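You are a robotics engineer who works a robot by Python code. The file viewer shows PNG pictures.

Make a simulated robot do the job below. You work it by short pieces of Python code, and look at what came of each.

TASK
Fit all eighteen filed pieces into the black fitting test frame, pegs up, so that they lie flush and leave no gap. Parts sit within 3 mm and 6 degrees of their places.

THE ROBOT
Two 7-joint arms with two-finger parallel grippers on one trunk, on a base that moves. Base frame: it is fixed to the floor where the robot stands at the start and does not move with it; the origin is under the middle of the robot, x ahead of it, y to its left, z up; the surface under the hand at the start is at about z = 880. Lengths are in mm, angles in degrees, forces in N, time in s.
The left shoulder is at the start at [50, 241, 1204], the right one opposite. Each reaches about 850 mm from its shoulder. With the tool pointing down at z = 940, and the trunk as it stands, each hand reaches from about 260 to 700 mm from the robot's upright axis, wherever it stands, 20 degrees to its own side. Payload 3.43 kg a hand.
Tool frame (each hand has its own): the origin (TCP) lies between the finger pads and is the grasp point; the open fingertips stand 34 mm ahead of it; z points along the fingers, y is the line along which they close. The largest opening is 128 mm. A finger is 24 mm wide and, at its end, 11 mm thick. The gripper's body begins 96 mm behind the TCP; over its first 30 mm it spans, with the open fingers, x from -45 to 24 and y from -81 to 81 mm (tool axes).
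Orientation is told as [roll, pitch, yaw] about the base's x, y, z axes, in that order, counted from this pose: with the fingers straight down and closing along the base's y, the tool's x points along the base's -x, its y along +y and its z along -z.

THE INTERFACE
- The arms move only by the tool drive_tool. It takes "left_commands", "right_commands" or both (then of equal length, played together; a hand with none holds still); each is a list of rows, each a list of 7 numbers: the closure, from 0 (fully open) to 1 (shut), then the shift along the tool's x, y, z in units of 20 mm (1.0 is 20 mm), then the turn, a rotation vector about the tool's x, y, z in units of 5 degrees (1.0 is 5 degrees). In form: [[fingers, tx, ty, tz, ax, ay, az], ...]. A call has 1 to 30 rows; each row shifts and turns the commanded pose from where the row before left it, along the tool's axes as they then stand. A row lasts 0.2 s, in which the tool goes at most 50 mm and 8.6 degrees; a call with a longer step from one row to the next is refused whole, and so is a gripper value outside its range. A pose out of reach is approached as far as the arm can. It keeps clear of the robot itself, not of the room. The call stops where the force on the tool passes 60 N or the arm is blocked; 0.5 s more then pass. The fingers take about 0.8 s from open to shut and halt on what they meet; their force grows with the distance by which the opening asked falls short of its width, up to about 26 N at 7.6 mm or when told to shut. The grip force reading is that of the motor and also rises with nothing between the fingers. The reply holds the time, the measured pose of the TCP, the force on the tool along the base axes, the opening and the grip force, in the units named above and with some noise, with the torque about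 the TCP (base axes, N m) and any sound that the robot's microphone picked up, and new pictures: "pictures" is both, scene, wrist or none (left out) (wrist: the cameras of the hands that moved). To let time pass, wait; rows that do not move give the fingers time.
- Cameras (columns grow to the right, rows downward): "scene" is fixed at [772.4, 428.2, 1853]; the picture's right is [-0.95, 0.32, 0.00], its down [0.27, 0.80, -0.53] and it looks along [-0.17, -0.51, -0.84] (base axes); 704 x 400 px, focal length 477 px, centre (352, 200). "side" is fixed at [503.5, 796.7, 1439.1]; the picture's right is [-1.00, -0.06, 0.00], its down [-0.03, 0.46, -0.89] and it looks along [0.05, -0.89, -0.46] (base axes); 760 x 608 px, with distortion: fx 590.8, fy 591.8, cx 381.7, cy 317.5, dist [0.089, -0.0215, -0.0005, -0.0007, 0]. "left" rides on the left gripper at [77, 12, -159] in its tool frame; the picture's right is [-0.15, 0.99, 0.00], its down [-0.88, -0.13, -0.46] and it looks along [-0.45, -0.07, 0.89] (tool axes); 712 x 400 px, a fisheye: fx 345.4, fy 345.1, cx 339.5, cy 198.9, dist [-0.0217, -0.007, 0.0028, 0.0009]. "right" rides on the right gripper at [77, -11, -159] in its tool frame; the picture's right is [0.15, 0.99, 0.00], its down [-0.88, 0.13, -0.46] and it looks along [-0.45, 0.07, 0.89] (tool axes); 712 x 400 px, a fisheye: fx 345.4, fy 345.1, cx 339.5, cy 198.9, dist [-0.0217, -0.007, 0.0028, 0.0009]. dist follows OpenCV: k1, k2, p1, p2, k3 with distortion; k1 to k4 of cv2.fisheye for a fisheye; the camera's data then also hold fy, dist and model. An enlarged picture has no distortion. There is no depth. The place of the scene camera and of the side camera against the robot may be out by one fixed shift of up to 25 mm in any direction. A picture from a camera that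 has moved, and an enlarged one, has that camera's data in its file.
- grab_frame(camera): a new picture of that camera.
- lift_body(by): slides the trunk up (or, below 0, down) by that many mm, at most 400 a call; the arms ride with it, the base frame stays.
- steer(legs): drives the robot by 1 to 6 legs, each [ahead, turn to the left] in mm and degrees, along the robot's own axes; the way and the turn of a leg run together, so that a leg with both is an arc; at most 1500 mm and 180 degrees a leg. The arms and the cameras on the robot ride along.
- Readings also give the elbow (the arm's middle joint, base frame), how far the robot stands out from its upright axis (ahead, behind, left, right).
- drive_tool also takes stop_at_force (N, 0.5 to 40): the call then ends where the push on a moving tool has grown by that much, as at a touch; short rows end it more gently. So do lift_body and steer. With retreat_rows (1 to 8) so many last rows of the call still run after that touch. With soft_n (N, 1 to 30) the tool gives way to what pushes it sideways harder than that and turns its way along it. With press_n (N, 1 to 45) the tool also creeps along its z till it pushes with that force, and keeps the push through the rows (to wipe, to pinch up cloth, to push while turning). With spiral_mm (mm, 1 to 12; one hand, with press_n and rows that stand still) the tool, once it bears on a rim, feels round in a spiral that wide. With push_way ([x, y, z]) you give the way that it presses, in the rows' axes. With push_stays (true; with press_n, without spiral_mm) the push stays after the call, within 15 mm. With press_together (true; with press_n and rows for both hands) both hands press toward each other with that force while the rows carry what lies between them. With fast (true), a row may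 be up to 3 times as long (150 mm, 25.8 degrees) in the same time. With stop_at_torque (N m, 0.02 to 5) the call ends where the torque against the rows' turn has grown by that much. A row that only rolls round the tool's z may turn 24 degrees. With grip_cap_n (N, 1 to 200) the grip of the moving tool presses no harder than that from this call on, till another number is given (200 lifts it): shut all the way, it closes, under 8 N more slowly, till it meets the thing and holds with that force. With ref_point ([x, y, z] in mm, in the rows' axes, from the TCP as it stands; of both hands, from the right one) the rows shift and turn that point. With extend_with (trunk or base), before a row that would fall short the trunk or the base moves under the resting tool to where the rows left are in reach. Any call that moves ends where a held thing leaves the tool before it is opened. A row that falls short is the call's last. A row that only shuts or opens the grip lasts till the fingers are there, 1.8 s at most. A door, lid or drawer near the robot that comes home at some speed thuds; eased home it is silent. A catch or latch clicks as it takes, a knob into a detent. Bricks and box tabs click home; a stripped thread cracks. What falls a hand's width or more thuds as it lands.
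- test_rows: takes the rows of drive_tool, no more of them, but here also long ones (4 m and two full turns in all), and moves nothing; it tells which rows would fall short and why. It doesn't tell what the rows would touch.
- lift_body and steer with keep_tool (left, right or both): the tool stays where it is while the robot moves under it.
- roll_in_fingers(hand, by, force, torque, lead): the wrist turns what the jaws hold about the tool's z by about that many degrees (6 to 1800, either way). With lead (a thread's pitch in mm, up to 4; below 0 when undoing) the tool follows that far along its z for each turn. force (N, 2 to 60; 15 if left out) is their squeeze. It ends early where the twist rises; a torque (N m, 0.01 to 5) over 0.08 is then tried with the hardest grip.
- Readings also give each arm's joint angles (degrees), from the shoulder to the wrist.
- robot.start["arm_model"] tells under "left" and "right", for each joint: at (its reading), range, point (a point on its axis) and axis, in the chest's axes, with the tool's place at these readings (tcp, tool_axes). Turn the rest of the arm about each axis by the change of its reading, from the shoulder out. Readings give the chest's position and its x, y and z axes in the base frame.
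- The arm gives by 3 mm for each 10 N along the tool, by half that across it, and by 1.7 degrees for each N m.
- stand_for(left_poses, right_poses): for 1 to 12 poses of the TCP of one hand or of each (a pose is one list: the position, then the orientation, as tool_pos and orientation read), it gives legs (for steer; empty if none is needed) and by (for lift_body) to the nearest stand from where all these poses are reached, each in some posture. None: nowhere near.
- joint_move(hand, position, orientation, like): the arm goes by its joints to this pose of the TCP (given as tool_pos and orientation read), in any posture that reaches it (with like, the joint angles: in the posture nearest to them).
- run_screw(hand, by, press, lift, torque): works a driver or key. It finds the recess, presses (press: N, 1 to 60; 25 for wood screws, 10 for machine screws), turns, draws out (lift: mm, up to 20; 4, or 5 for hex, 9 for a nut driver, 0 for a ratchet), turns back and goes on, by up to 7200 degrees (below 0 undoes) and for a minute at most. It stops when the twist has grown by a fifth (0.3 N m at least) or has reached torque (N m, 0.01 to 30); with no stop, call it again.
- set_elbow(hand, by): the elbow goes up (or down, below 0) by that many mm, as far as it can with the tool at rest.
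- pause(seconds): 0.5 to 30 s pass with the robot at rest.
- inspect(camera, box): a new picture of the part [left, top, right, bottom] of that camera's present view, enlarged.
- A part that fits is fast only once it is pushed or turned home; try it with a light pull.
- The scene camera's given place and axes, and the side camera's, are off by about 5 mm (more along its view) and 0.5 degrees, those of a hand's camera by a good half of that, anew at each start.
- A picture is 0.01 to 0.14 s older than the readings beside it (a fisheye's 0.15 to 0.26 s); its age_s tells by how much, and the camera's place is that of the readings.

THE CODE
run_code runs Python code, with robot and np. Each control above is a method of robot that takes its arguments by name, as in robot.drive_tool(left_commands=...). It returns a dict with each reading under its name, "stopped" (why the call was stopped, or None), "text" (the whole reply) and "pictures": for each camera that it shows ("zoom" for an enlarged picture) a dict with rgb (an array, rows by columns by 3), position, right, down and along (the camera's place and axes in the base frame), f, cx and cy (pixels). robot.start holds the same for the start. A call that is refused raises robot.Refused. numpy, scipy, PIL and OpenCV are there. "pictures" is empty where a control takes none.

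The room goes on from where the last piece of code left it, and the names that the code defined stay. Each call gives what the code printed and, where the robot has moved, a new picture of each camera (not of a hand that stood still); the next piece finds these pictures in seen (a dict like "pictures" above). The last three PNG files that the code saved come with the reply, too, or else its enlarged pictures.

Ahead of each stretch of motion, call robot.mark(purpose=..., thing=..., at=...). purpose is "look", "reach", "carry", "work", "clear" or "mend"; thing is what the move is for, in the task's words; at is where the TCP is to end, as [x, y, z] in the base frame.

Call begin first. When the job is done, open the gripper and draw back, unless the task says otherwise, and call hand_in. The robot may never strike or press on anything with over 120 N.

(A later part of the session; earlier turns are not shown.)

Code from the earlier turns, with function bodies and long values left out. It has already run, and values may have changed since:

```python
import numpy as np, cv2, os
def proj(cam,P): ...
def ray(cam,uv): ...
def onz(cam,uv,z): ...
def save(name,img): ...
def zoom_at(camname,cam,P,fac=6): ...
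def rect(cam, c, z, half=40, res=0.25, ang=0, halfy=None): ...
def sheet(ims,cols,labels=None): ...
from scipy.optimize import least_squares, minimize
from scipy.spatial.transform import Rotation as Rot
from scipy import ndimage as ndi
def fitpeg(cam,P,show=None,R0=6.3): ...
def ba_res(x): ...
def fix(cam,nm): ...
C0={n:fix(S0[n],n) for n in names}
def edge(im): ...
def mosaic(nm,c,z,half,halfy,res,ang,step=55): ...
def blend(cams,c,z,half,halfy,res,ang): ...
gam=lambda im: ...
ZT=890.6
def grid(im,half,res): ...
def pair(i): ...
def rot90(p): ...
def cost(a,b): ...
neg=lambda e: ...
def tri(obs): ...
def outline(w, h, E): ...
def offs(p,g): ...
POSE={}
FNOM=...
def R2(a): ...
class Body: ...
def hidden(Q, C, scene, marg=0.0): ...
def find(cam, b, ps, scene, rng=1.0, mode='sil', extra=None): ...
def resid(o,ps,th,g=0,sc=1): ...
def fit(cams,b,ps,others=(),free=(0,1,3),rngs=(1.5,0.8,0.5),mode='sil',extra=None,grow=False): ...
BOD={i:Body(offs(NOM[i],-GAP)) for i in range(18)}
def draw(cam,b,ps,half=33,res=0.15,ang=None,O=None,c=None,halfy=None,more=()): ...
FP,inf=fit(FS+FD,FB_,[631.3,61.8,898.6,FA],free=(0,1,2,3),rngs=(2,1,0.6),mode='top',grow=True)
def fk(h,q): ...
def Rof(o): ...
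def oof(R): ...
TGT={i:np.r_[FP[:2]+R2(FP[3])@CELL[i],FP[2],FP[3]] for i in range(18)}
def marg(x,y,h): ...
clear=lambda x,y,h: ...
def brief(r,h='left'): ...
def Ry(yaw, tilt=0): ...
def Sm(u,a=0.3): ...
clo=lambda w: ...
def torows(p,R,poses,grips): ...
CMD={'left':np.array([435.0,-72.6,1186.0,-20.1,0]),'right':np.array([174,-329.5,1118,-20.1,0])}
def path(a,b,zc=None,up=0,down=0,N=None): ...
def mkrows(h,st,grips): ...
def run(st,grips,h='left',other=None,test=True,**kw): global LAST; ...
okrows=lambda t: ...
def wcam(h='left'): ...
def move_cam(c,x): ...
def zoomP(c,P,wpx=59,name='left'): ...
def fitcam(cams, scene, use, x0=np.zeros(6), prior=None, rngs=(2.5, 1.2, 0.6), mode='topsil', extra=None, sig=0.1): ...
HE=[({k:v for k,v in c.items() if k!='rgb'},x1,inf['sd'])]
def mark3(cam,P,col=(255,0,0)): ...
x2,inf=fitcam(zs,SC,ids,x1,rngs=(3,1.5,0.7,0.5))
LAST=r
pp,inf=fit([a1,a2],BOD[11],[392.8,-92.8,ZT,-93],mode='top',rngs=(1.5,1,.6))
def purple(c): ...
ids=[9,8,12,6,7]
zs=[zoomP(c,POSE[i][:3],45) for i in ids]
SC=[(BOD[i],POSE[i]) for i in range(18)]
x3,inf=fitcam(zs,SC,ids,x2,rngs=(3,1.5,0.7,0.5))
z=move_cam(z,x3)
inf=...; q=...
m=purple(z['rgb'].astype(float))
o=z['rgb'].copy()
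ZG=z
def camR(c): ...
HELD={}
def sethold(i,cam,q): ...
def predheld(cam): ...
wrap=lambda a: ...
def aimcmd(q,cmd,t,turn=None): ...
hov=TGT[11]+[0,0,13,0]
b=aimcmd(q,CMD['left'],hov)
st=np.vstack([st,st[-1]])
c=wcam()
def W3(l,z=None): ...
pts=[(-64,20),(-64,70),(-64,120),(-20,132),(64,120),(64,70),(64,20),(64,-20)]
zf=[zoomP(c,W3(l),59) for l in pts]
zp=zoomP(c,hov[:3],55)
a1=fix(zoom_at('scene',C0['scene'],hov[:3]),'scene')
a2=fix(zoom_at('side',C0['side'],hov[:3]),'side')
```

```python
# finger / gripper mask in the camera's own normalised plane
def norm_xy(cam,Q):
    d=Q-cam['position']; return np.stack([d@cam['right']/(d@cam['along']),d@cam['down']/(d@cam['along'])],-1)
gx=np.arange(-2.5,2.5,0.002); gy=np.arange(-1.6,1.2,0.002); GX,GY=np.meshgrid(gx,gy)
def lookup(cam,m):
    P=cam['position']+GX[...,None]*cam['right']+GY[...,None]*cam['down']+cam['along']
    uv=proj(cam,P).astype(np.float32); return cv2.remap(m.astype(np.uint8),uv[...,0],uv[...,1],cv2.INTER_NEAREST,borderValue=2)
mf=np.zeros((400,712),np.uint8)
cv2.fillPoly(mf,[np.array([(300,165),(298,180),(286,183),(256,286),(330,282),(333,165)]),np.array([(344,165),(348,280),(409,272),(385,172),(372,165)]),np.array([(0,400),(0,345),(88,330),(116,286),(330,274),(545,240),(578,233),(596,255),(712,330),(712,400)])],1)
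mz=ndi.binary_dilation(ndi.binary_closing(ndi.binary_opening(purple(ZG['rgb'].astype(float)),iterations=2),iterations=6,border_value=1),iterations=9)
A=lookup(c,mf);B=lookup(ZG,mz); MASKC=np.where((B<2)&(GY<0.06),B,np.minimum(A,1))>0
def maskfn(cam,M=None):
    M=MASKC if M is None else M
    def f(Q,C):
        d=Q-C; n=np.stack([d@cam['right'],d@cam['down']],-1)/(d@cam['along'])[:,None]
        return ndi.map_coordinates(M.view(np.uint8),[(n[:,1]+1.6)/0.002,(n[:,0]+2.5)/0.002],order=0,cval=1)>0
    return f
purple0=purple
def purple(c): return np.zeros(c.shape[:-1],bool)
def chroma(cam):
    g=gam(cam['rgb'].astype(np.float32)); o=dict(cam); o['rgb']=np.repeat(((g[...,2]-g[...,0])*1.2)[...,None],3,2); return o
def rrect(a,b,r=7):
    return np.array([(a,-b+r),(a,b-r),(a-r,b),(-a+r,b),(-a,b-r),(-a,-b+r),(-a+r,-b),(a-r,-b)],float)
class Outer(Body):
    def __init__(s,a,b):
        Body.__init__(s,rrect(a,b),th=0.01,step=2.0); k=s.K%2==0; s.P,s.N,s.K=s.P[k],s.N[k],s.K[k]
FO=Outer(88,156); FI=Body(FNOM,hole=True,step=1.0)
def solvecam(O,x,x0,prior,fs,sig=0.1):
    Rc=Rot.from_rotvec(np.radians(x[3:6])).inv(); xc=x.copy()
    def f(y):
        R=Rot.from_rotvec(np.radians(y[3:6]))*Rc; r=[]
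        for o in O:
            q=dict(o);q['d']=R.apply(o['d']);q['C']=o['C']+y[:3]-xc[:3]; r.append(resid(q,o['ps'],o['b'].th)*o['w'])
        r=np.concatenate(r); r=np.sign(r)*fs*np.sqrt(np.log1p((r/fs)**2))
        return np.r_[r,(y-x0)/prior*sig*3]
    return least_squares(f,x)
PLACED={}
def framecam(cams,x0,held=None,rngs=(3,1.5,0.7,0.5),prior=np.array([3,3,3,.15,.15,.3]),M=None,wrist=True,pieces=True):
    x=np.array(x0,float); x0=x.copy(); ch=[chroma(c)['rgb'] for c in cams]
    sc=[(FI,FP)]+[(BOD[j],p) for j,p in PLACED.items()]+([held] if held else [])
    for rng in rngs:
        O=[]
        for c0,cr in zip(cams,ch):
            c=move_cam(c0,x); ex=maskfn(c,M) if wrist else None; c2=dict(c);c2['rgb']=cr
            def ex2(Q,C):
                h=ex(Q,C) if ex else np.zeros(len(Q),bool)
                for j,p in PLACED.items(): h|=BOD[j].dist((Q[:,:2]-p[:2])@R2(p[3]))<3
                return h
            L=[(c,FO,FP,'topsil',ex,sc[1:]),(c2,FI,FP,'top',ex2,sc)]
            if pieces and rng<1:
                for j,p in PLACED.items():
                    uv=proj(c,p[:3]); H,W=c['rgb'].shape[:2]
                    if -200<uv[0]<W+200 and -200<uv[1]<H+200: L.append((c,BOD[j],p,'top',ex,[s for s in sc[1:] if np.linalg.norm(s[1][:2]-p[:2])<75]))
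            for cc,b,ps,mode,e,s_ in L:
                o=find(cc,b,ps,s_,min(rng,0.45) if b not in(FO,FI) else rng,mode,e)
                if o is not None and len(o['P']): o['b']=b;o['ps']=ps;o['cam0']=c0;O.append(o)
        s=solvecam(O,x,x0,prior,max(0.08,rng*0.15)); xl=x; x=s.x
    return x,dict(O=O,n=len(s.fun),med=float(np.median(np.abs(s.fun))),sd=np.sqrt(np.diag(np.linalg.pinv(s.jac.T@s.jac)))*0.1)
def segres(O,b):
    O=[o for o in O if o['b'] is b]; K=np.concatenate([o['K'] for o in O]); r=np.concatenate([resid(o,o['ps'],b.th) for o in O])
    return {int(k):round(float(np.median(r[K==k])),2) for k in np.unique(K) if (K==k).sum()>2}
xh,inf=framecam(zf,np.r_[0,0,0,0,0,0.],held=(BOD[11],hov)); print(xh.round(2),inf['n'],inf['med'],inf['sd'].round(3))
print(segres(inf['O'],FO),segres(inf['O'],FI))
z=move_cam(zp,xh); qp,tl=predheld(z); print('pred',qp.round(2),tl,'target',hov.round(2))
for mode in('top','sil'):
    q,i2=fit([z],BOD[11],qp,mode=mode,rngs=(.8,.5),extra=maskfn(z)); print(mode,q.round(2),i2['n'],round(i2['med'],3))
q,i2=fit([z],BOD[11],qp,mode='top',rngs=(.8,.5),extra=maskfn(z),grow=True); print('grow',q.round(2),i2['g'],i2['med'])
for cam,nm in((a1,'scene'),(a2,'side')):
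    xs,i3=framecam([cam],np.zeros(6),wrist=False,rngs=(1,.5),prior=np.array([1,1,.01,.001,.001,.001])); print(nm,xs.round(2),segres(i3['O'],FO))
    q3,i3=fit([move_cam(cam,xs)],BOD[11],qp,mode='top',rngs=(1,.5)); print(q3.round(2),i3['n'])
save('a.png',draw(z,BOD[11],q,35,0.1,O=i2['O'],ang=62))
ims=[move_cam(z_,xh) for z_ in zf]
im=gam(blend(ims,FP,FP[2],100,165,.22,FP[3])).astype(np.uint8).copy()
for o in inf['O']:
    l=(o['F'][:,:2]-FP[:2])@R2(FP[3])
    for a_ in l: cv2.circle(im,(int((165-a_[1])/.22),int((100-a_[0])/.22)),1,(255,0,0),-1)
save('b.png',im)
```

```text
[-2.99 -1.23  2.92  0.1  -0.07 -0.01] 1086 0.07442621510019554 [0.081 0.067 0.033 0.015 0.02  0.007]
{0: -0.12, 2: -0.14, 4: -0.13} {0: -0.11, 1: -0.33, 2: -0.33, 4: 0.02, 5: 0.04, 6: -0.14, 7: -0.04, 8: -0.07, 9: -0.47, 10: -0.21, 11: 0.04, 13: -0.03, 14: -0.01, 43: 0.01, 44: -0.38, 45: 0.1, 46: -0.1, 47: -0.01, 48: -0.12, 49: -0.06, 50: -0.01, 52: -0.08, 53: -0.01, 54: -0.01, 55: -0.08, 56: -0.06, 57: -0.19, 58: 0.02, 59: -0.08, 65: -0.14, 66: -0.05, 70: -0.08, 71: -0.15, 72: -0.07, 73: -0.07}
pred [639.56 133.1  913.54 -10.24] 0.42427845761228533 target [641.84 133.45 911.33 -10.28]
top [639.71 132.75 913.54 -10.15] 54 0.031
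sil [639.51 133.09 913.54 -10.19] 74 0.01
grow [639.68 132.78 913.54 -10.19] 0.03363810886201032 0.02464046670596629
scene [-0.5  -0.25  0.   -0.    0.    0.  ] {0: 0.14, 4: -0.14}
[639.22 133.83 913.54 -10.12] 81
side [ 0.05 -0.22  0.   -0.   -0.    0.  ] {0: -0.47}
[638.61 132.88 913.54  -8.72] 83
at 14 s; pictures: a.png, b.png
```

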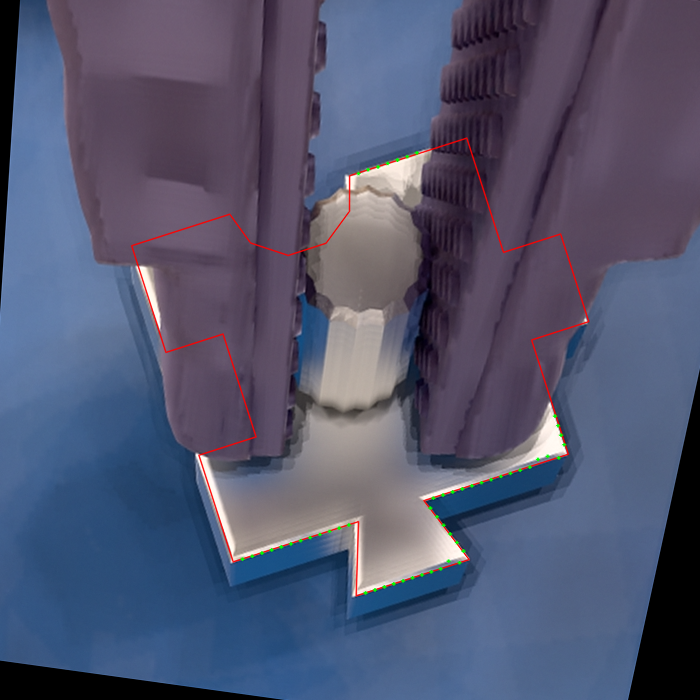

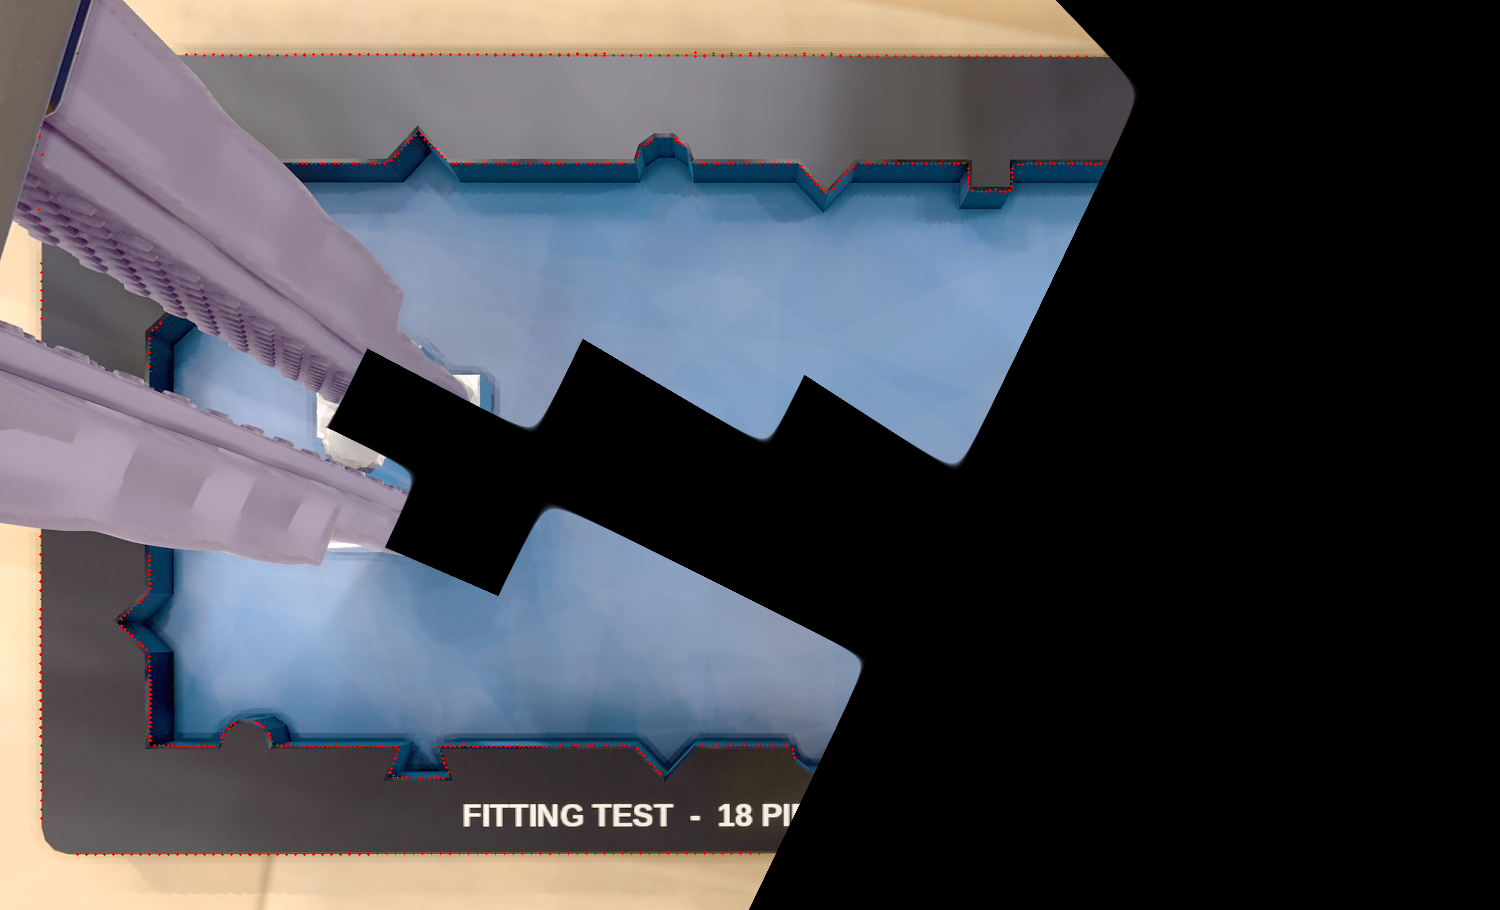

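```python
zt=[move_cam(z_,x3) for z_ in zs]
for i,cam in zip([9,8,12,6,7],zt):
    b=BOD[i]; ps=POSE[i].copy()
    for it in range(2):
        ot=find(cam,b,ps,[(b,ps)],0.6,'topsil',maskfn(cam)); oc=find(cam,b,ps,[(b,ps)],0.6,'crease',maskfn(cam)); ob=find(cam,b,ps,[(b,ps)],0.6,'sil',maskfn(cam))
        k=ob['lev']==1; ob={a:(v[k] if a in('P','N','K','lev','d','w','F') else v) for a,v in ob.items()}; oc=dict(oc);oc['lev']=oc['lev']*0+1
        def f(y):
            p=np.array([y[0],y[1],ZT,y[2]]); return np.r_[resid(ot,p,0,y[3]),resid(oc,p,y[4],y[3]),resid(ob,p,y[5],y[3]),y[3]*3]
        s=least_squares(f,[ps[0],ps[1],ps[3],0,0,10],loss='cauchy',f_scale=0.06); ps[[0,1,3]]=s.x[:3]
    print(i,(ps-POSE[i]).round(2),'g,crease,th',s.x[3:].round(2),len(ot['P']),len(oc['P']),len(ob['P']),np.median(np.abs(s.fun)).round(3))
ims=[]
for i,cam in((9,zt[0]),(12,zt[2])): ims.append(draw(cam,BOD[i],POSE[i],32,0.085))
save('a.png',np.hstack(ims))
def prof(cam,b,ps,k):
    a,e=b.poly[k],b.poly[(k+1)%len(b.poly)]; t=(e-a)/np.linalg.norm(e-a); n=np.array([t[1],-t[0]]); m=(a+e)/2
    S,T=np.meshgrid(np.arange(-2,4.5,0.02),np.arange(-3,3,0.02)); L=m+S[...,None]*n+T[...,None]*t
    uv=proj(cam,np.dstack([L@R2(ps[3]).T+ps[:2],np.full(S.shape,ps[2])])).astype(np.float32)
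    im=cv2.remap(cam['rgb'],uv[...,0],uv[...,1],cv2.INTER_CUBIC); im[:30,100]=(255,0,0); return im
qg=HELD['q']; o=find(ZG,BOD[11],qg,[(BOD[11],qg)],0.6,'sil',maskfn(ZG)); ks=[k for k in np.unique(o['K']) if (o['K']==k).sum()>5]; print(ks)
save('b.png',sheet([prof(ZG,BOD[11],qg,k) for k in ks]+[prof(z,BOD[11],qp,k) for k in ks],len(ks),ks+ks))
```

```text
9 [ 0.05 -0.06  0.    0.02] g,crease,th [-0.01  0.67  9.71] 85 81 68 0.039
8 [ 0.08  0.17  0.   -0.07] g,crease,th [ 0.09 -0.23  8.76] 75 59 50 0.044
12 [-0.01  0.03  0.   -0.04] g,crease,th [-0.01  0.18  9.03] 96 96 82 0.039
6 [-0.05 -0.01  0.   -0.06] g,crease,th [0.01 0.13 8.94] 79 80 70 0.042
7 [ 0.12 -0.51  0.   -0.09] g,crease,th [-0.11 -0.14 10.17] 42 52 60 0.065
[np.int64(0), np.int64(4), np.int64(5), np.int64(6), np.int64(7), np.int64(8), np.int64(9), np.int64(15)]
at 14 s; pictures: a.png
```

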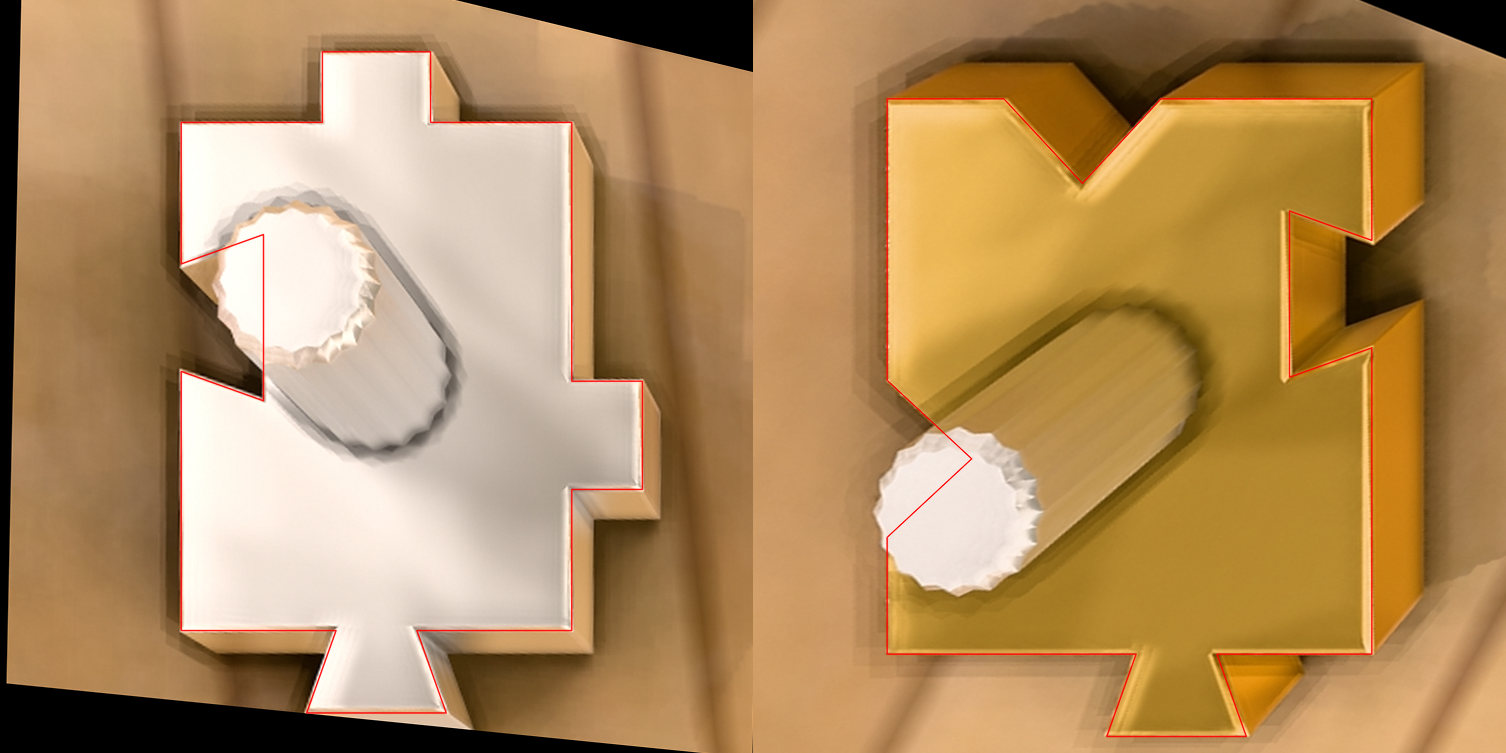

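```python
for i in range(18): BOD[i].th=9.05
FO=Outer(87.88,155.88); FI=Body(offs(FNOM,0.05),hole=True,step=1.0)
def fitall(cams,b,ps,others=(),free=(0,1,3),rngs=(0.8,0.5,0.35),extra=None,bottom=True):
    ps=np.array(ps,float); free=list(free)
    for rng in rngs:
        O=[]
        for c in cams:
            ex=extra(c) if extra else None; sc=[(b,ps)]+list(others)
            O.append(find(c,b,ps,sc,rng,'top',ex))
            if bottom:
                o=find(c,b,ps,sc,min(rng,0.5),'sil',ex)
                if o is not None:
                    k=o['lev']==1; O.append({a:(v[k] if a in('P','N','K','lev','d','w','F') else v) for a,v in o.items()})
        O=[o for o in O if o is not None and len(o['P'])]
        def f(x):
            p=ps.copy();p[free]=x; return np.concatenate([resid(o,p,b.th)*o['w'] for o in O])
        s=least_squares(f,ps[free],loss='cauchy',f_scale=max(0.07,rng*0.15)); ps[free]=s.x
    return ps,dict(O=O,n=len(s.fun),med=float(np.median(np.abs(s.fun))),sd=np.sqrt(np.diag(np.linalg.pinv(s.jac.T@s.jac)))*0.1)
qg,inf=fitall([ZG],BOD[11],HELD['q'],extra=maskfn); print(qg.round(2),inf['n'],inf['med'],inf['sd'].round(3))
cm=HELD['cmd']; sethold(11,ZG,qg); HELD['cmd']=cm
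RING=np.array([(-70,y) for y in np.linspace(-125,125,6)]+[(70,y) for y in np.linspace(-125,125,6)]+[(x_,y) for x_ in(-25,25) for y in(-140,140)])
def tiles(c,near,nmax=9):
    P=np.array([W3(l) for l in RING]); uv=proj(c,P); m=maskfn(c)(P,c['position'])
    ok=(uv[:,0]>30)&(uv[:,0]<680)&(uv[:,1]>-10)&(uv[:,1]<290)&~m
    d=np.linalg.norm(P[:,:2]-near[:2],axis=1); o=[k for k in np.argsort(d) if ok[k]][:nmax]
    return [zoomP(c,P[k],59) for k in o]
XH=xh.copy(); MEAS=[]
def measure(i,show=True,x0=None):
    global XH,ZH,ZF
    c=wcam(); q0,_=predheld(c); zp=zoomP(c,q0[:3]+R2(CMD['left'][3])@[-3,0]@np.eye(2,3),60); zf=tiles(c,q0)+[zp]
    x=np.array(XH if x0 is None else x0); q0,_=predheld(move_cam(c,x))
    x,inf=framecam(zf,x,held=(BOD[i],q0)); XH=x; ZF=(zf,x,inf)
    z=move_cam(zp,x); qp,tl=predheld(z); ZH=z
    oth=[(FI,FP)]+[(BOD[j],p) for j,p in PLACED.items() if np.linalg.norm(p[:2]-qp[:2])<75]
    q,i2=fitall([z],BOD[i],qp,oth,extra=maskfn,bottom=False)
    t=TGT[i]; e=lambda p:np.r_[R2(-FP[3])@(p[:2]-t[:2]),p[2]-t[2],wrap(p[3]-t[3])].round(2)
    print(' cam',x.round(2),'n',inf['n'],'med',round(inf['med'],3),'sd',inf['sd'][:3].round(2)); print(' err pred',e(qp),'tilt',round(tl,2),'| fit',e(q),i2['n'],round(i2['med'],3),i2['sd'].round(2))
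    MEAS.append((i,CMD['left'].copy(),qp,q,x,c['position'].copy(),LAST['left_tool_pos']))
    if show: save('m.png',draw(z,BOD[i],q,40,0.11,O=i2['O'],ang=FP[3],more=oth))
    return qp,q
qp,q=measure(11,False)
b=aimcmd(qp,CMD['left'],TGT[11]+[0,0,4,0]); a=CMD['left']
st=np.array([a+(b-a)*[1,1,0.3,1,1],a+(b-a)*[1,1,.8,1,1],b,b])
r=run(st,1.0,test=False); qp,q=measure(11)
```

```text
[392.55 -92.83 890.6  -92.77] 112 0.04613290214577326 [0.018 0.027 0.086]
 cam [-2.93 -0.68  3.04 -0.02 -0.05 -0.03] n 1204 med 0.042 sd [0.07 0.06 0.03]
 err pred [-2.24 -0.85 15.19  0.1 ] tilt 0.48 | fit [-1.9  -0.96 15.19  0.05] 54 0.023 [0.06 0.02 0.11]
cmd [644.04 134.38 937.54  62.48   0.  ]
t 14.5 stop None pos [645.6, 134.6, 937.7] ori [-0.2, 0.2, 62.6] F [-0.7, 0.0, -0.9] T [0.02, 0.02, -0.02] open 12.0 26.3 q [103.2, 43.7, -119.1, 70.7, 106.2, -74.6, 105.1] chest [-0.2, 0.8, 1202.2]
 cam [-4.39 -0.09  3.98  0.03 -0.03 -0.1 ] n 1135 med 0.04 sd [0.07 0.06 0.03]
 err pred [ 0.37 -0.55  4.36  0.08] tilt 0.76 | fit [ 0.69 -0.68  4.36  0.07] 54 0.028 [0.06 0.02 0.11]
at 15 s; pictures: scene, left, side, m.png
```

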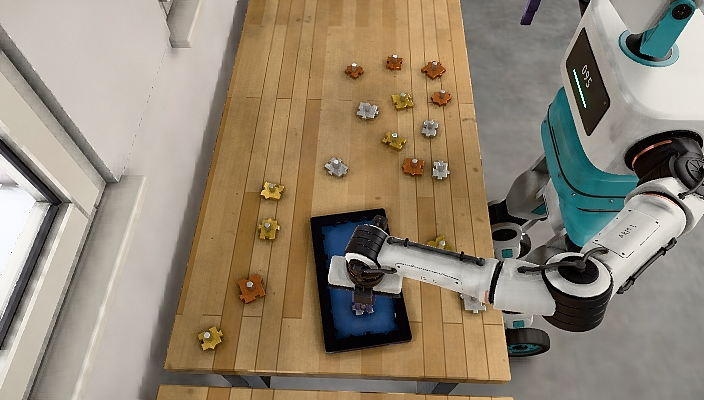

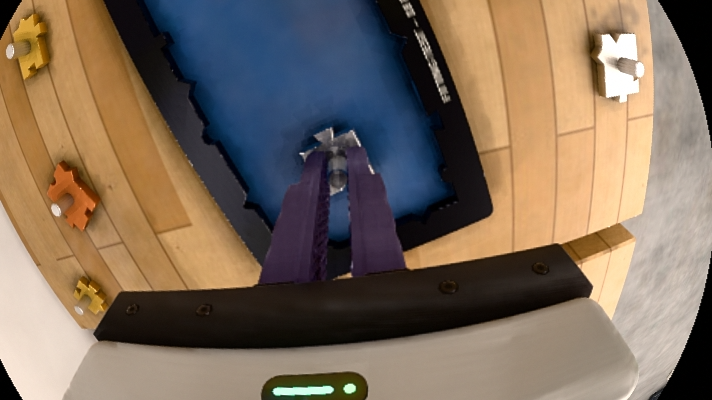

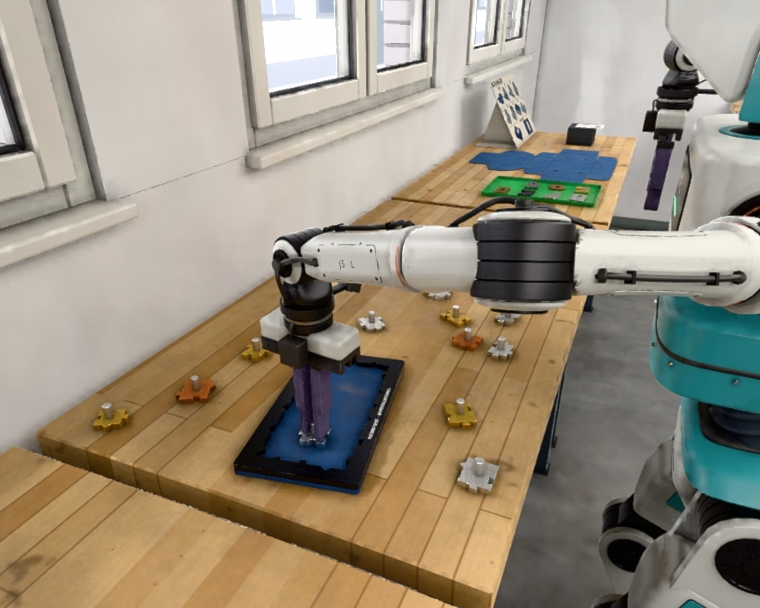

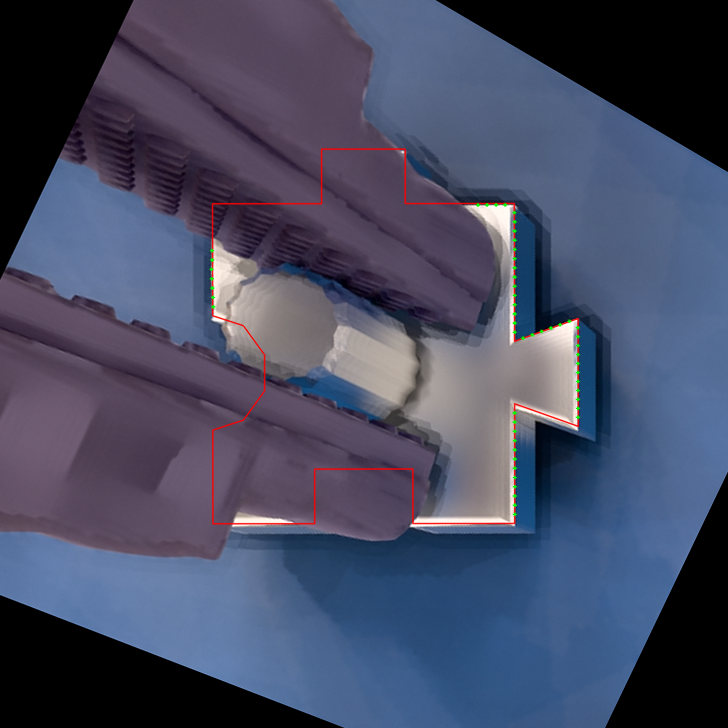

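```python
def predheld(cam):
    R=camR(cam); M=R@HELD['R']; return np.r_[cam['position']+R@HELD['p'],np.degrees(np.arctan2(M[1,0],M[0,0]))],np.degrees(np.hypot(M[0,2],M[1,2]))
_find=find
def find(cam,b,ps,scene,rng=1.0,mode='sil',extra=None):
    if mode!='alltop': return _find(cam,b,ps,scene,rng,mode,extra)
    # all top edges, also those whose wall is barely seen
    C=cam['position']; R=R2(ps[3]); P=b.P@R.T+ps[:2]; N=b.N@R.T; f=((C[:2]-P)*N).sum(1)/(C[2]-ps[2])
    o1=_find(cam,b,ps,scene,rng,'top',extra)
    k=(f>=0)&(f<=0.1)
    if k.sum()==0: return o1
    import copy; bb=copy.copy(b); bb.P,bb.N,bb.K=b.P[k],b.N[k],b.K[k]; bb.th=0.0; bb.hole=False
    o2=_find(cam,bb,ps,scene,rng,'sil',extra)
    if o2 is None: return o1
    o2['lev']=o2['lev']*0; o2['w']=o2['w']*0.8
    if o1 is None: return o2
    return {a:(np.concatenate([v,o2[a]]) if a in('P','N','K','lev','d','w','F') else v) for a,v in o1.items()}
def fitall(cams,b,ps,others=(),free=(0,1,3),rngs=(0.8,0.5,0.35),extra=None,bottom=True):
    ps=np.array(ps,float); free=list(free)
    for rng in rngs:
        O=[]
        for c in cams:
            ex=extra(c) if extra else None; sc=[(b,ps)]+list(others)
            O.append(find(c,b,ps,sc,rng,'top' if bottom else 'alltop',ex))
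            if bottom:
                o=find(c,b,ps,sc,min(rng,0.5),'sil',ex)
                if o is not None:
                    k=o['lev']==1; O.append({a:(v[k] if a in('P','N','K','lev','d','w','F') else v) for a,v in o.items()})
        O=[o for o in O if o is not None and len(o['P'])]
        def f(x):
            p=ps.copy();p[free]=x; return np.concatenate([resid(o,p,b.th)*o['w'] for o in O])
        s=least_squares(f,ps[free],loss='cauchy',f_scale=max(0.07,rng*0.15)); ps[free]=s.x
    return ps,dict(O=O,n=len(s.fun),med=float(np.median(np.abs(s.fun))),sd=np.sqrt(np.diag(np.linalg.pinv(s.jac.T@s.jac)))*0.1)
qp,q=measure(11,False)
b=aimcmd(qp,CMD['left'],TGT[11]+[0,0,1.5,0]); a=CMD['left']
r=run([a+(b-a)*[1,1,.6,1,1],b,b],1.0,test=False); qp,q=measure(11)
```

```text
cam [-4.37 -0.12  3.98  0.03 -0.02 -0.09] n 1136 med 0.039 sd [0.07 0.06 0.03]
 err pred [ 0.37 -0.56  4.37  0.09] tilt 0.35 | fit [ 0.53 -0.68  4.37  0.1 ] 74 0.035 [0.05 0.02 0.11]
cmd [643.78 134.99 934.67  62.39   0.  ]
t 15.2 stop None pos [643.5, 135.0, 936.5] ori [-0.2, 0.0, 62.6] F [-0.5, 1.1, 1.3] T [0.11, -0.01, -0.02] open 12.0 26.1 q [103.1, 43.8, -119.1, 70.8, 106.0, -74.5, 105.2] chest [-0.4, 0.8, 1202.2]
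 cam [-3.43 -0.04  2.28 -0.21 -0.08 -0.07] n 1129 med 0.04 sd [0.07 0.06 0.03]
 err pred [-0.04  0.66  1.4   0.09] tilt 0.32 | fit [0.09 0.54 1.4  0.11] 74 0.032 [0.04 0.02 0.1 ]
at 15 s; pictures: scene, side, m.png
```

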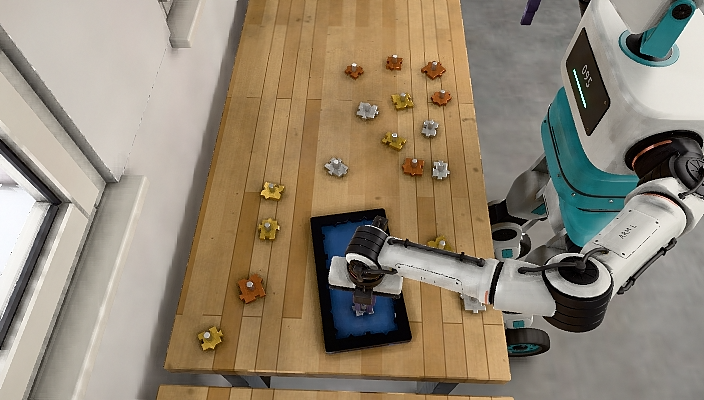

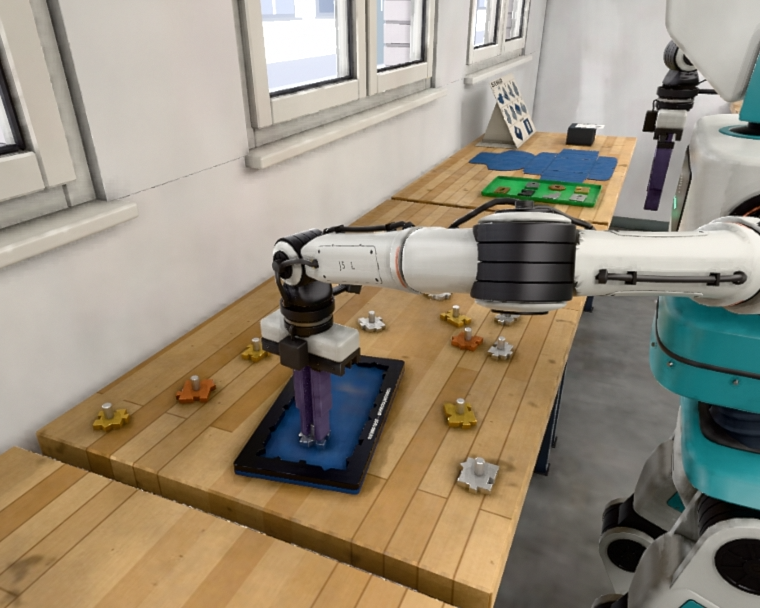

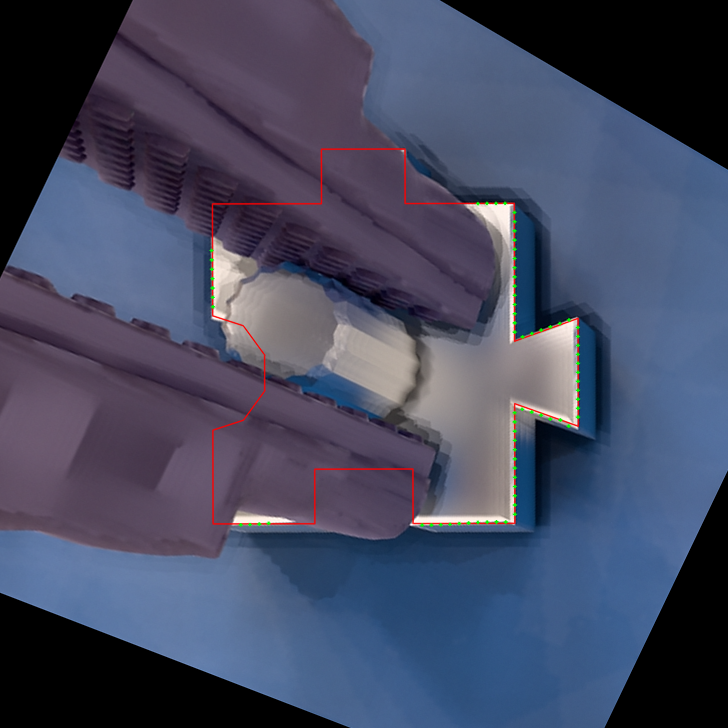

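```python
r=robot.pause(seconds=0.5); LAST=r; brief(r); print([l for l in r['text'].split('\n') if 'mean' in l]); qp,q=measure(11,False)
a2=fix(zoom_at('side',C0['side'],q[:3]),'side'); save('a.png',gam(a2['rgb']))
```

```text
t 15.7 stop None pos [643.4, 134.9, 936.5] ori [-0.1, 0.0, 62.6] F [0.0, 0.7, 1.9] T [0.06, 0.03, -0.05] open 12.0 26.1 q [103.1, 43.7, -119.1, 70.8, 106.0, -74.5, 105.1] chest [-0.5, 0.8, 1202.2]
['left_mean force: [0.23, 0.28, 1.49]', 'right_mean force: [0.16, -0.04, -0.26]']
 cam [-3.7  -0.33  2.08 -0.14 -0.13 -0.08] n 1129 med 0.043 sd [0.07 0.06 0.03]
 err pred [-0.16  0.37  1.32  0.05] tilt 0.24 | fit [-0.03  0.28  1.32  0.1 ] 74 0.036 [0.05 0.02 0.11]
at 16 s; pictures: scene, side, a.png
```

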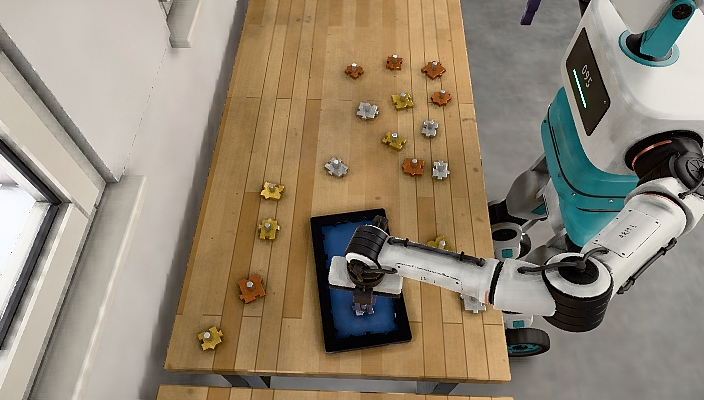

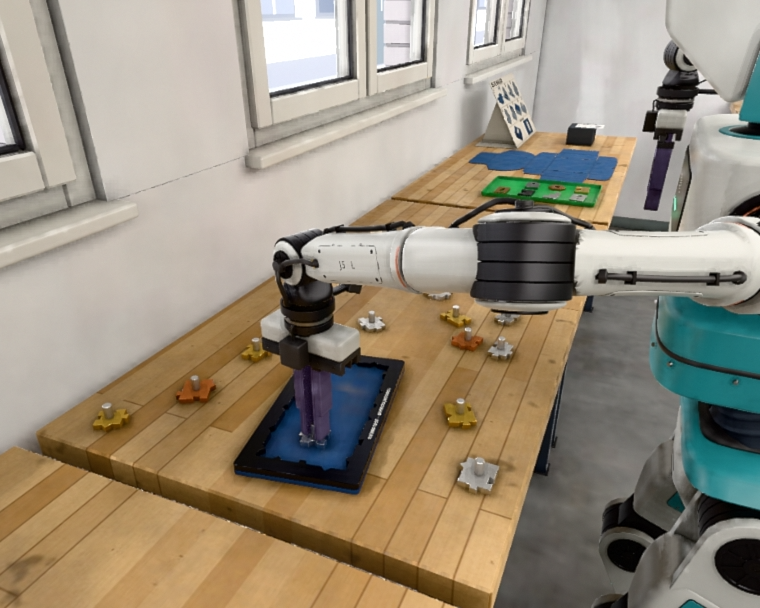

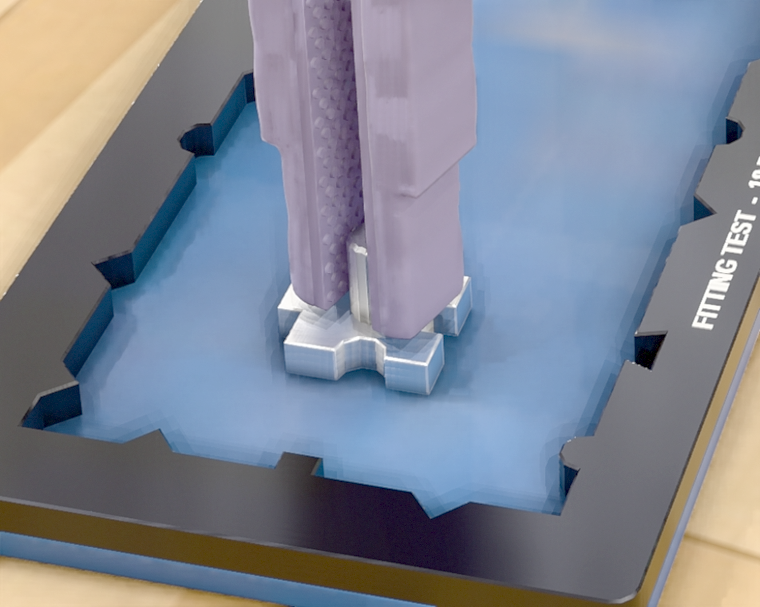

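```python
ZSEAT=FP[2]+1.3
for i in range(18): TGT[i][2]=ZSEAT
a=CMD['left'].copy(); b=a.copy(); b[:2]+=R2(FP[3])@[0.15,-0.42]; b[2]+=0.3; b[3]-=0.05
r=run([b,b,b,b],1.0,test=False); print([l for l in r['text'].split('\n') if 'mean' in l]); qp,q=measure(11,False)
```

```text
cmd [643.85 134.55 934.97  62.34   0.  ]
t 16.6 stop None pos [643.5, 133.9, 935.4] ori [-0.1, -0.1, 62.6] F [0.7, 1.1, 1.8] T [0.07, -0.06, -0.01] open 12.0 25.7 q [103.1, 43.6, -119.1, 70.9, 105.9, -74.5, 105.3] chest [-0.5, 0.8, 1202.2]
['left_mean force: [0.38, 1.27, 2.62]', 'right_mean force: [-0.21, -0.32, -0.42]']
 cam [-3.17 -0.02  2.34 -0.04  0.05 -0.02] n 1132 med 0.043 sd [0.07 0.06 0.03]
 err pred [-0.32 -0.2  -0.02  0.04] tilt 0.16 | fit [-0.17 -0.29 -0.02  0.11] 74 0.034 [0.05 0.02 0.11]
at 17 s; pictures: scene, side, 314_zoom.png, 315_zoom.png, 316_zoom.png
```

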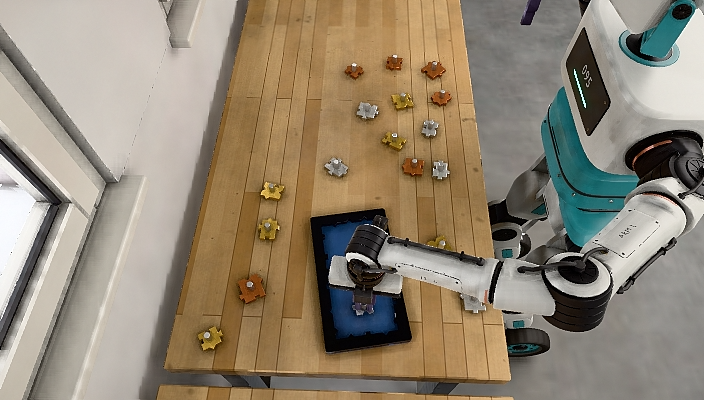

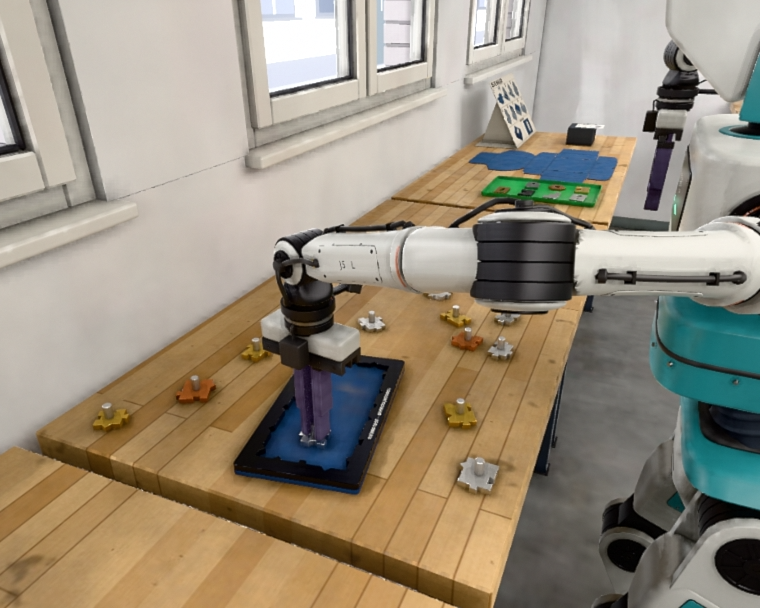

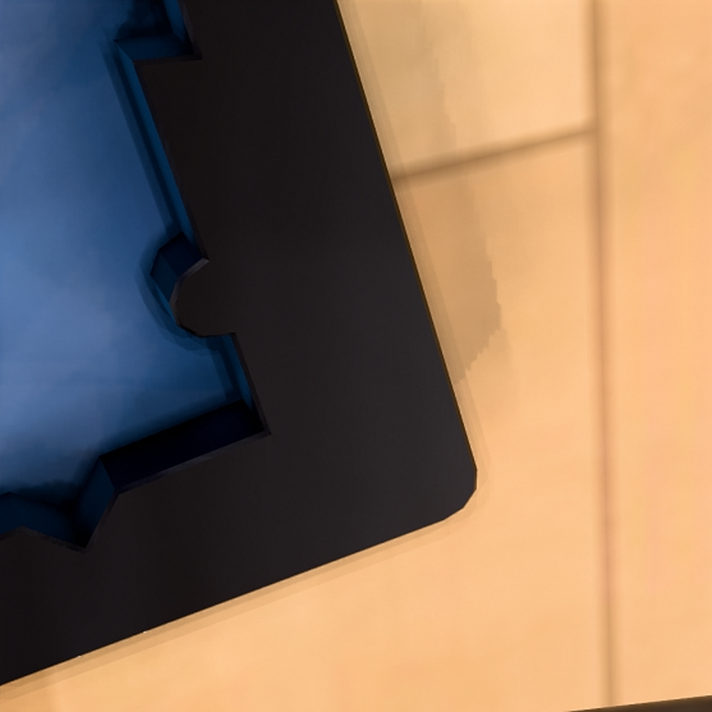

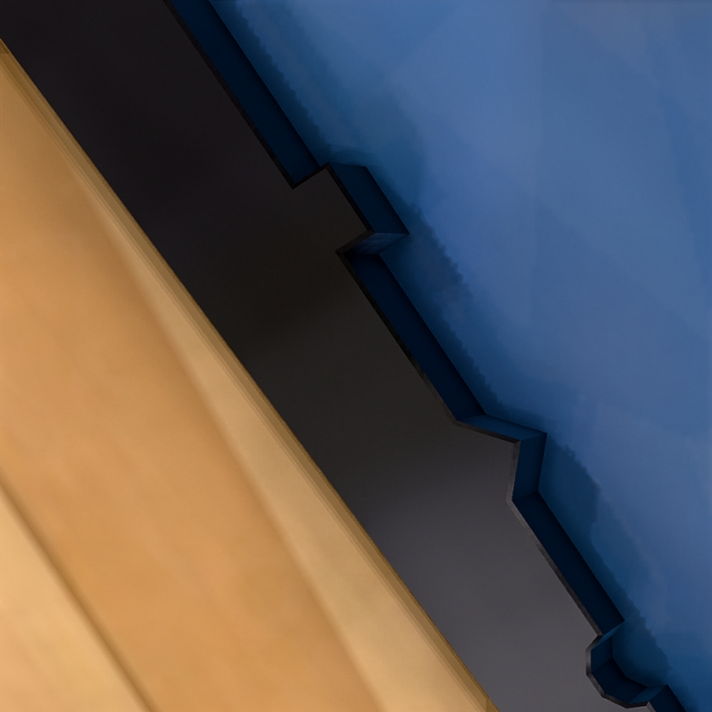

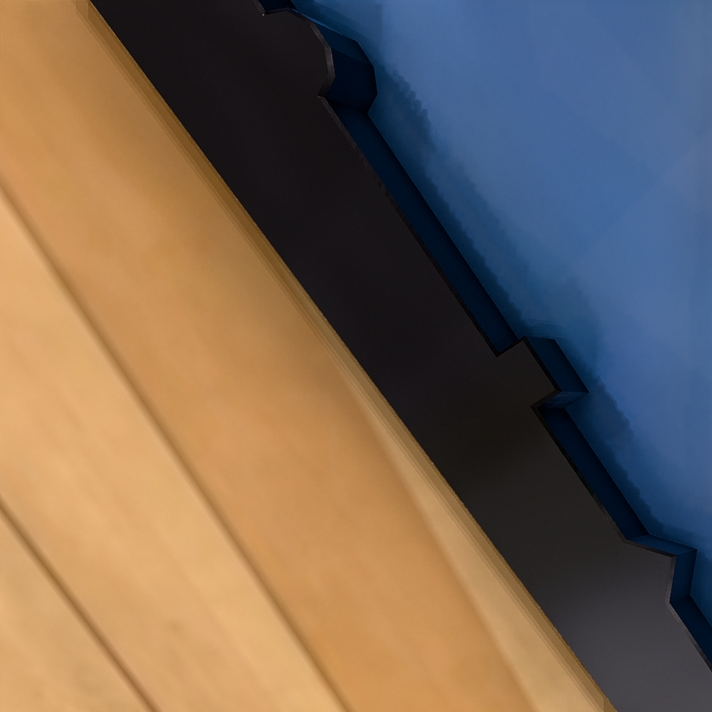

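```python
a=CMD['left'].copy(); b=a.copy(); b[:2]+=R2(FP[3])@[0.25,0.2]; b[2]+=0.7
r=run([b,b,b,b],1.0,test=False); print([l for l in r['text'].split('\n') if 'mean' in l]); qp,q=measure(11,True)
```

```text
cmd [644.13 134.7  935.67  62.34   0.  ]
t 17.5 stop None pos [643.4, 134.0, 935.5] ori [-0.1, 0.0, 62.4] F [0.2, -0.3, 0.2] T [0.01, 0.02, -0.01] open 12.0 26.3 q [103.1, 43.8, -119.1, 70.9, 106.0, -74.5, 105.2] chest [-0.3, 0.8, 1202.1]
['left_mean force: [0.13, 0.42, 0.6]', 'right_mean force: [0.01, 0.21, -0.16]']
 cam [-4.78 -0.18  3.13 -0.02 -0.06 -0.02] n 1125 med 0.043 sd [0.07 0.06 0.03]
 err pred [-0.36 -0.29  0.07  0.04] tilt 0.29 | fit [-0.22 -0.37  0.07  0.08] 74 0.031 [0.05 0.02 0.1 ]
at 18 s; pictures: scene, side, m.png
```

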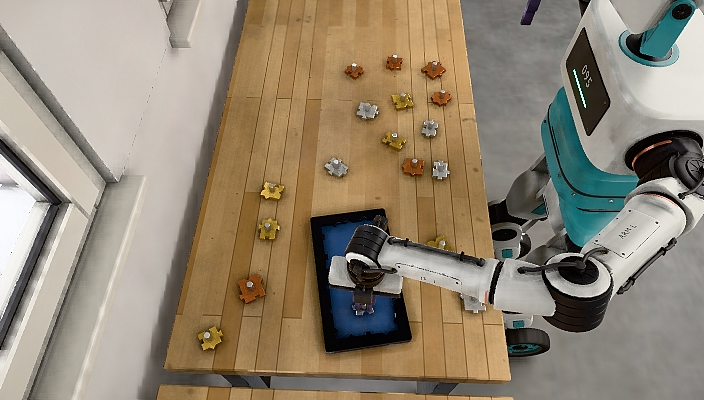

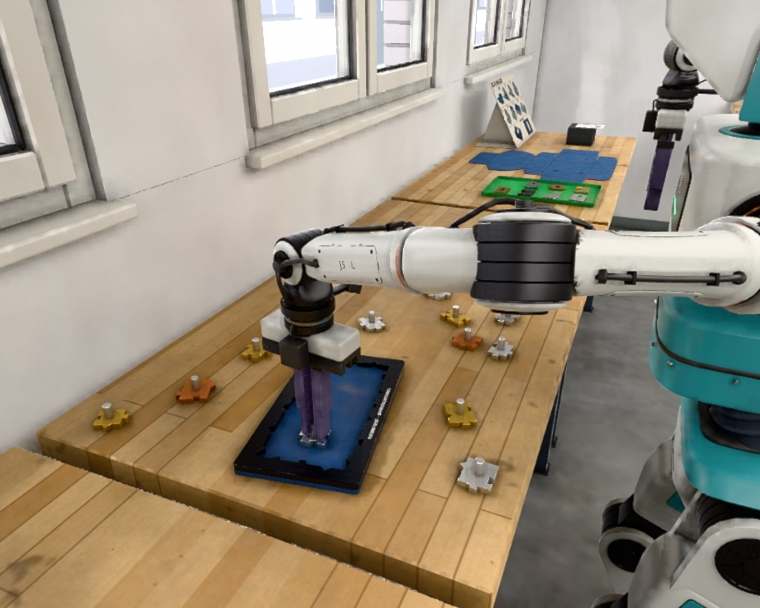

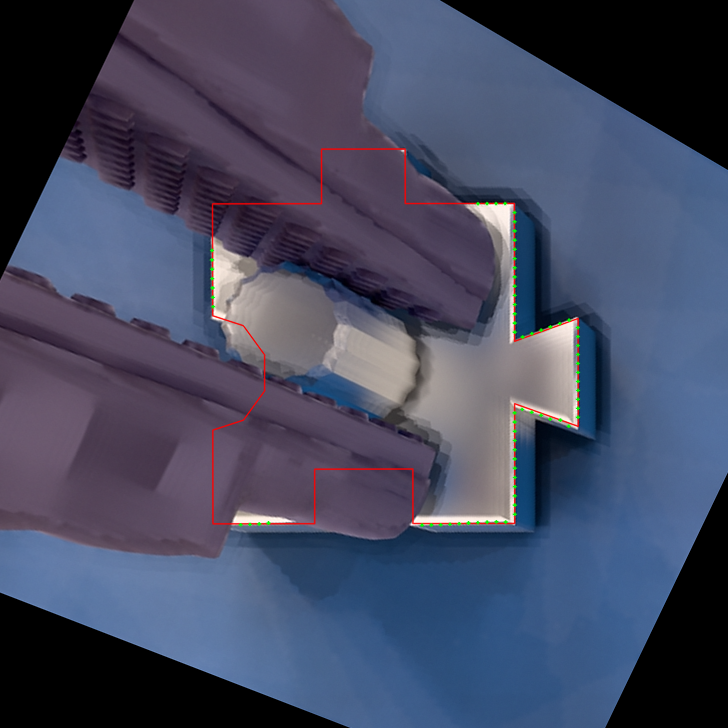

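```python
a=CMD['left'].copy(); b=a.copy(); b[:2]+=R2(FP[3])@[0.35,0.35]; b[2]+=1.5
r=run([b,b,b,b],1.0,test=False); print([l for l in r['text'].split('\n') if 'left_mean' in l]); qp,q=measure(11,False)
for k in range(3):
    r=robot.pause(seconds=0.7); LAST=r; brief(r); qp,q=measure(11,k==2)
```

```text
cmd [644.54 134.99 937.17  62.34   0.  ]
t 18.4 stop None pos [646.2, 134.6, 938.2] ori [-0.2, 0.0, 62.4] F [-0.1, 0.3, -1.5] T [0.01, -0.01, -0.02] open 12.0 26.2 q [103.1, 43.7, -118.9, 70.6, 106.0, -74.7, 105.0] chest [-0.2, 0.8, 1202.1]
['left_mean force: [-0.22, 0.25, -1.01]']
 cam [-3.46 -0.59  3.9  -0.03 -0.08 -0.07] n 1134 med 0.037 sd [0.07 0.06 0.03]
 err pred [ 0.55 -0.18  1.69  0.1 ] tilt 0.32 | fit [ 0.72 -0.26  1.69  0.15] 73 0.033 [0.05 0.02 0.11]
t 19.1 stop None pos [646.1, 134.6, 937.9] ori [-0.1, 0.0, 62.4] F [-0.9, 0.8, -1.8] T [-0.04, 0.01, -0.01] open 12.0 26.2 q [103.1, 43.7, -118.9, 70.6, 106.0, -74.7, 105.0] chest [-0.2, 0.8, 1202.2]
 cam [-3.52 -0.66  3.62 -0.02 -0.1  -0.09] n 1133 med 0.037 sd [0.07 0.06 0.02]
 err pred [ 0.53 -0.12  1.25  0.07] tilt 0.3 | fit [ 0.71 -0.2   1.25  0.13] 73 0.031 [0.05 0.02 0.1 ]
t 19.8 stop None pos [646.1, 134.7, 938.0] ori [-0.1, 0.0, 62.4] F [0.7, 0.0, -1.3] T [0.0, -0.04, -0.03] open 12.0 26.2 q [103.1, 43.7, -118.9, 70.6, 106.0, -74.7, 105.0] chest [-0.2, 0.8, 1202.2]
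 cam [-3.45 -0.58  3.69 -0.04 -0.09 -0.09] n 1134 med 0.04 sd [0.07 0.06 0.03]
 err pred [ 0.56 -0.09  1.28  0.08] tilt 0.32 | fit [ 0.72 -0.16  1.28  0.13] 74 0.03 [0.05 0.02 0.1 ]
t 20.5 stop None pos [646.1, 134.6, 938.0] ori [-0.1, 0.0, 62.4] F [0.7, -0.7, -1.6] T [0.01, 0.0, 0.02] open 12.0 26.3 q [103.1, 43.7, -118.9, 70.6, 106.0, -74.7, 105.0] chest [-0.2, 0.8, 1202.2]
 cam [-3.42 -0.54  3.72 -0.05 -0.09 -0.08] n 1134 med 0.039 sd [0.07 0.06 0.02]
 err pred [ 0.58 -0.08  1.3   0.08] tilt 0.33 | fit [ 0.72 -0.16  1.3   0.14] 74 0.03 [0.05 0.02 0.1 ]
at 21 s; pictures: scene, side, m.png
```

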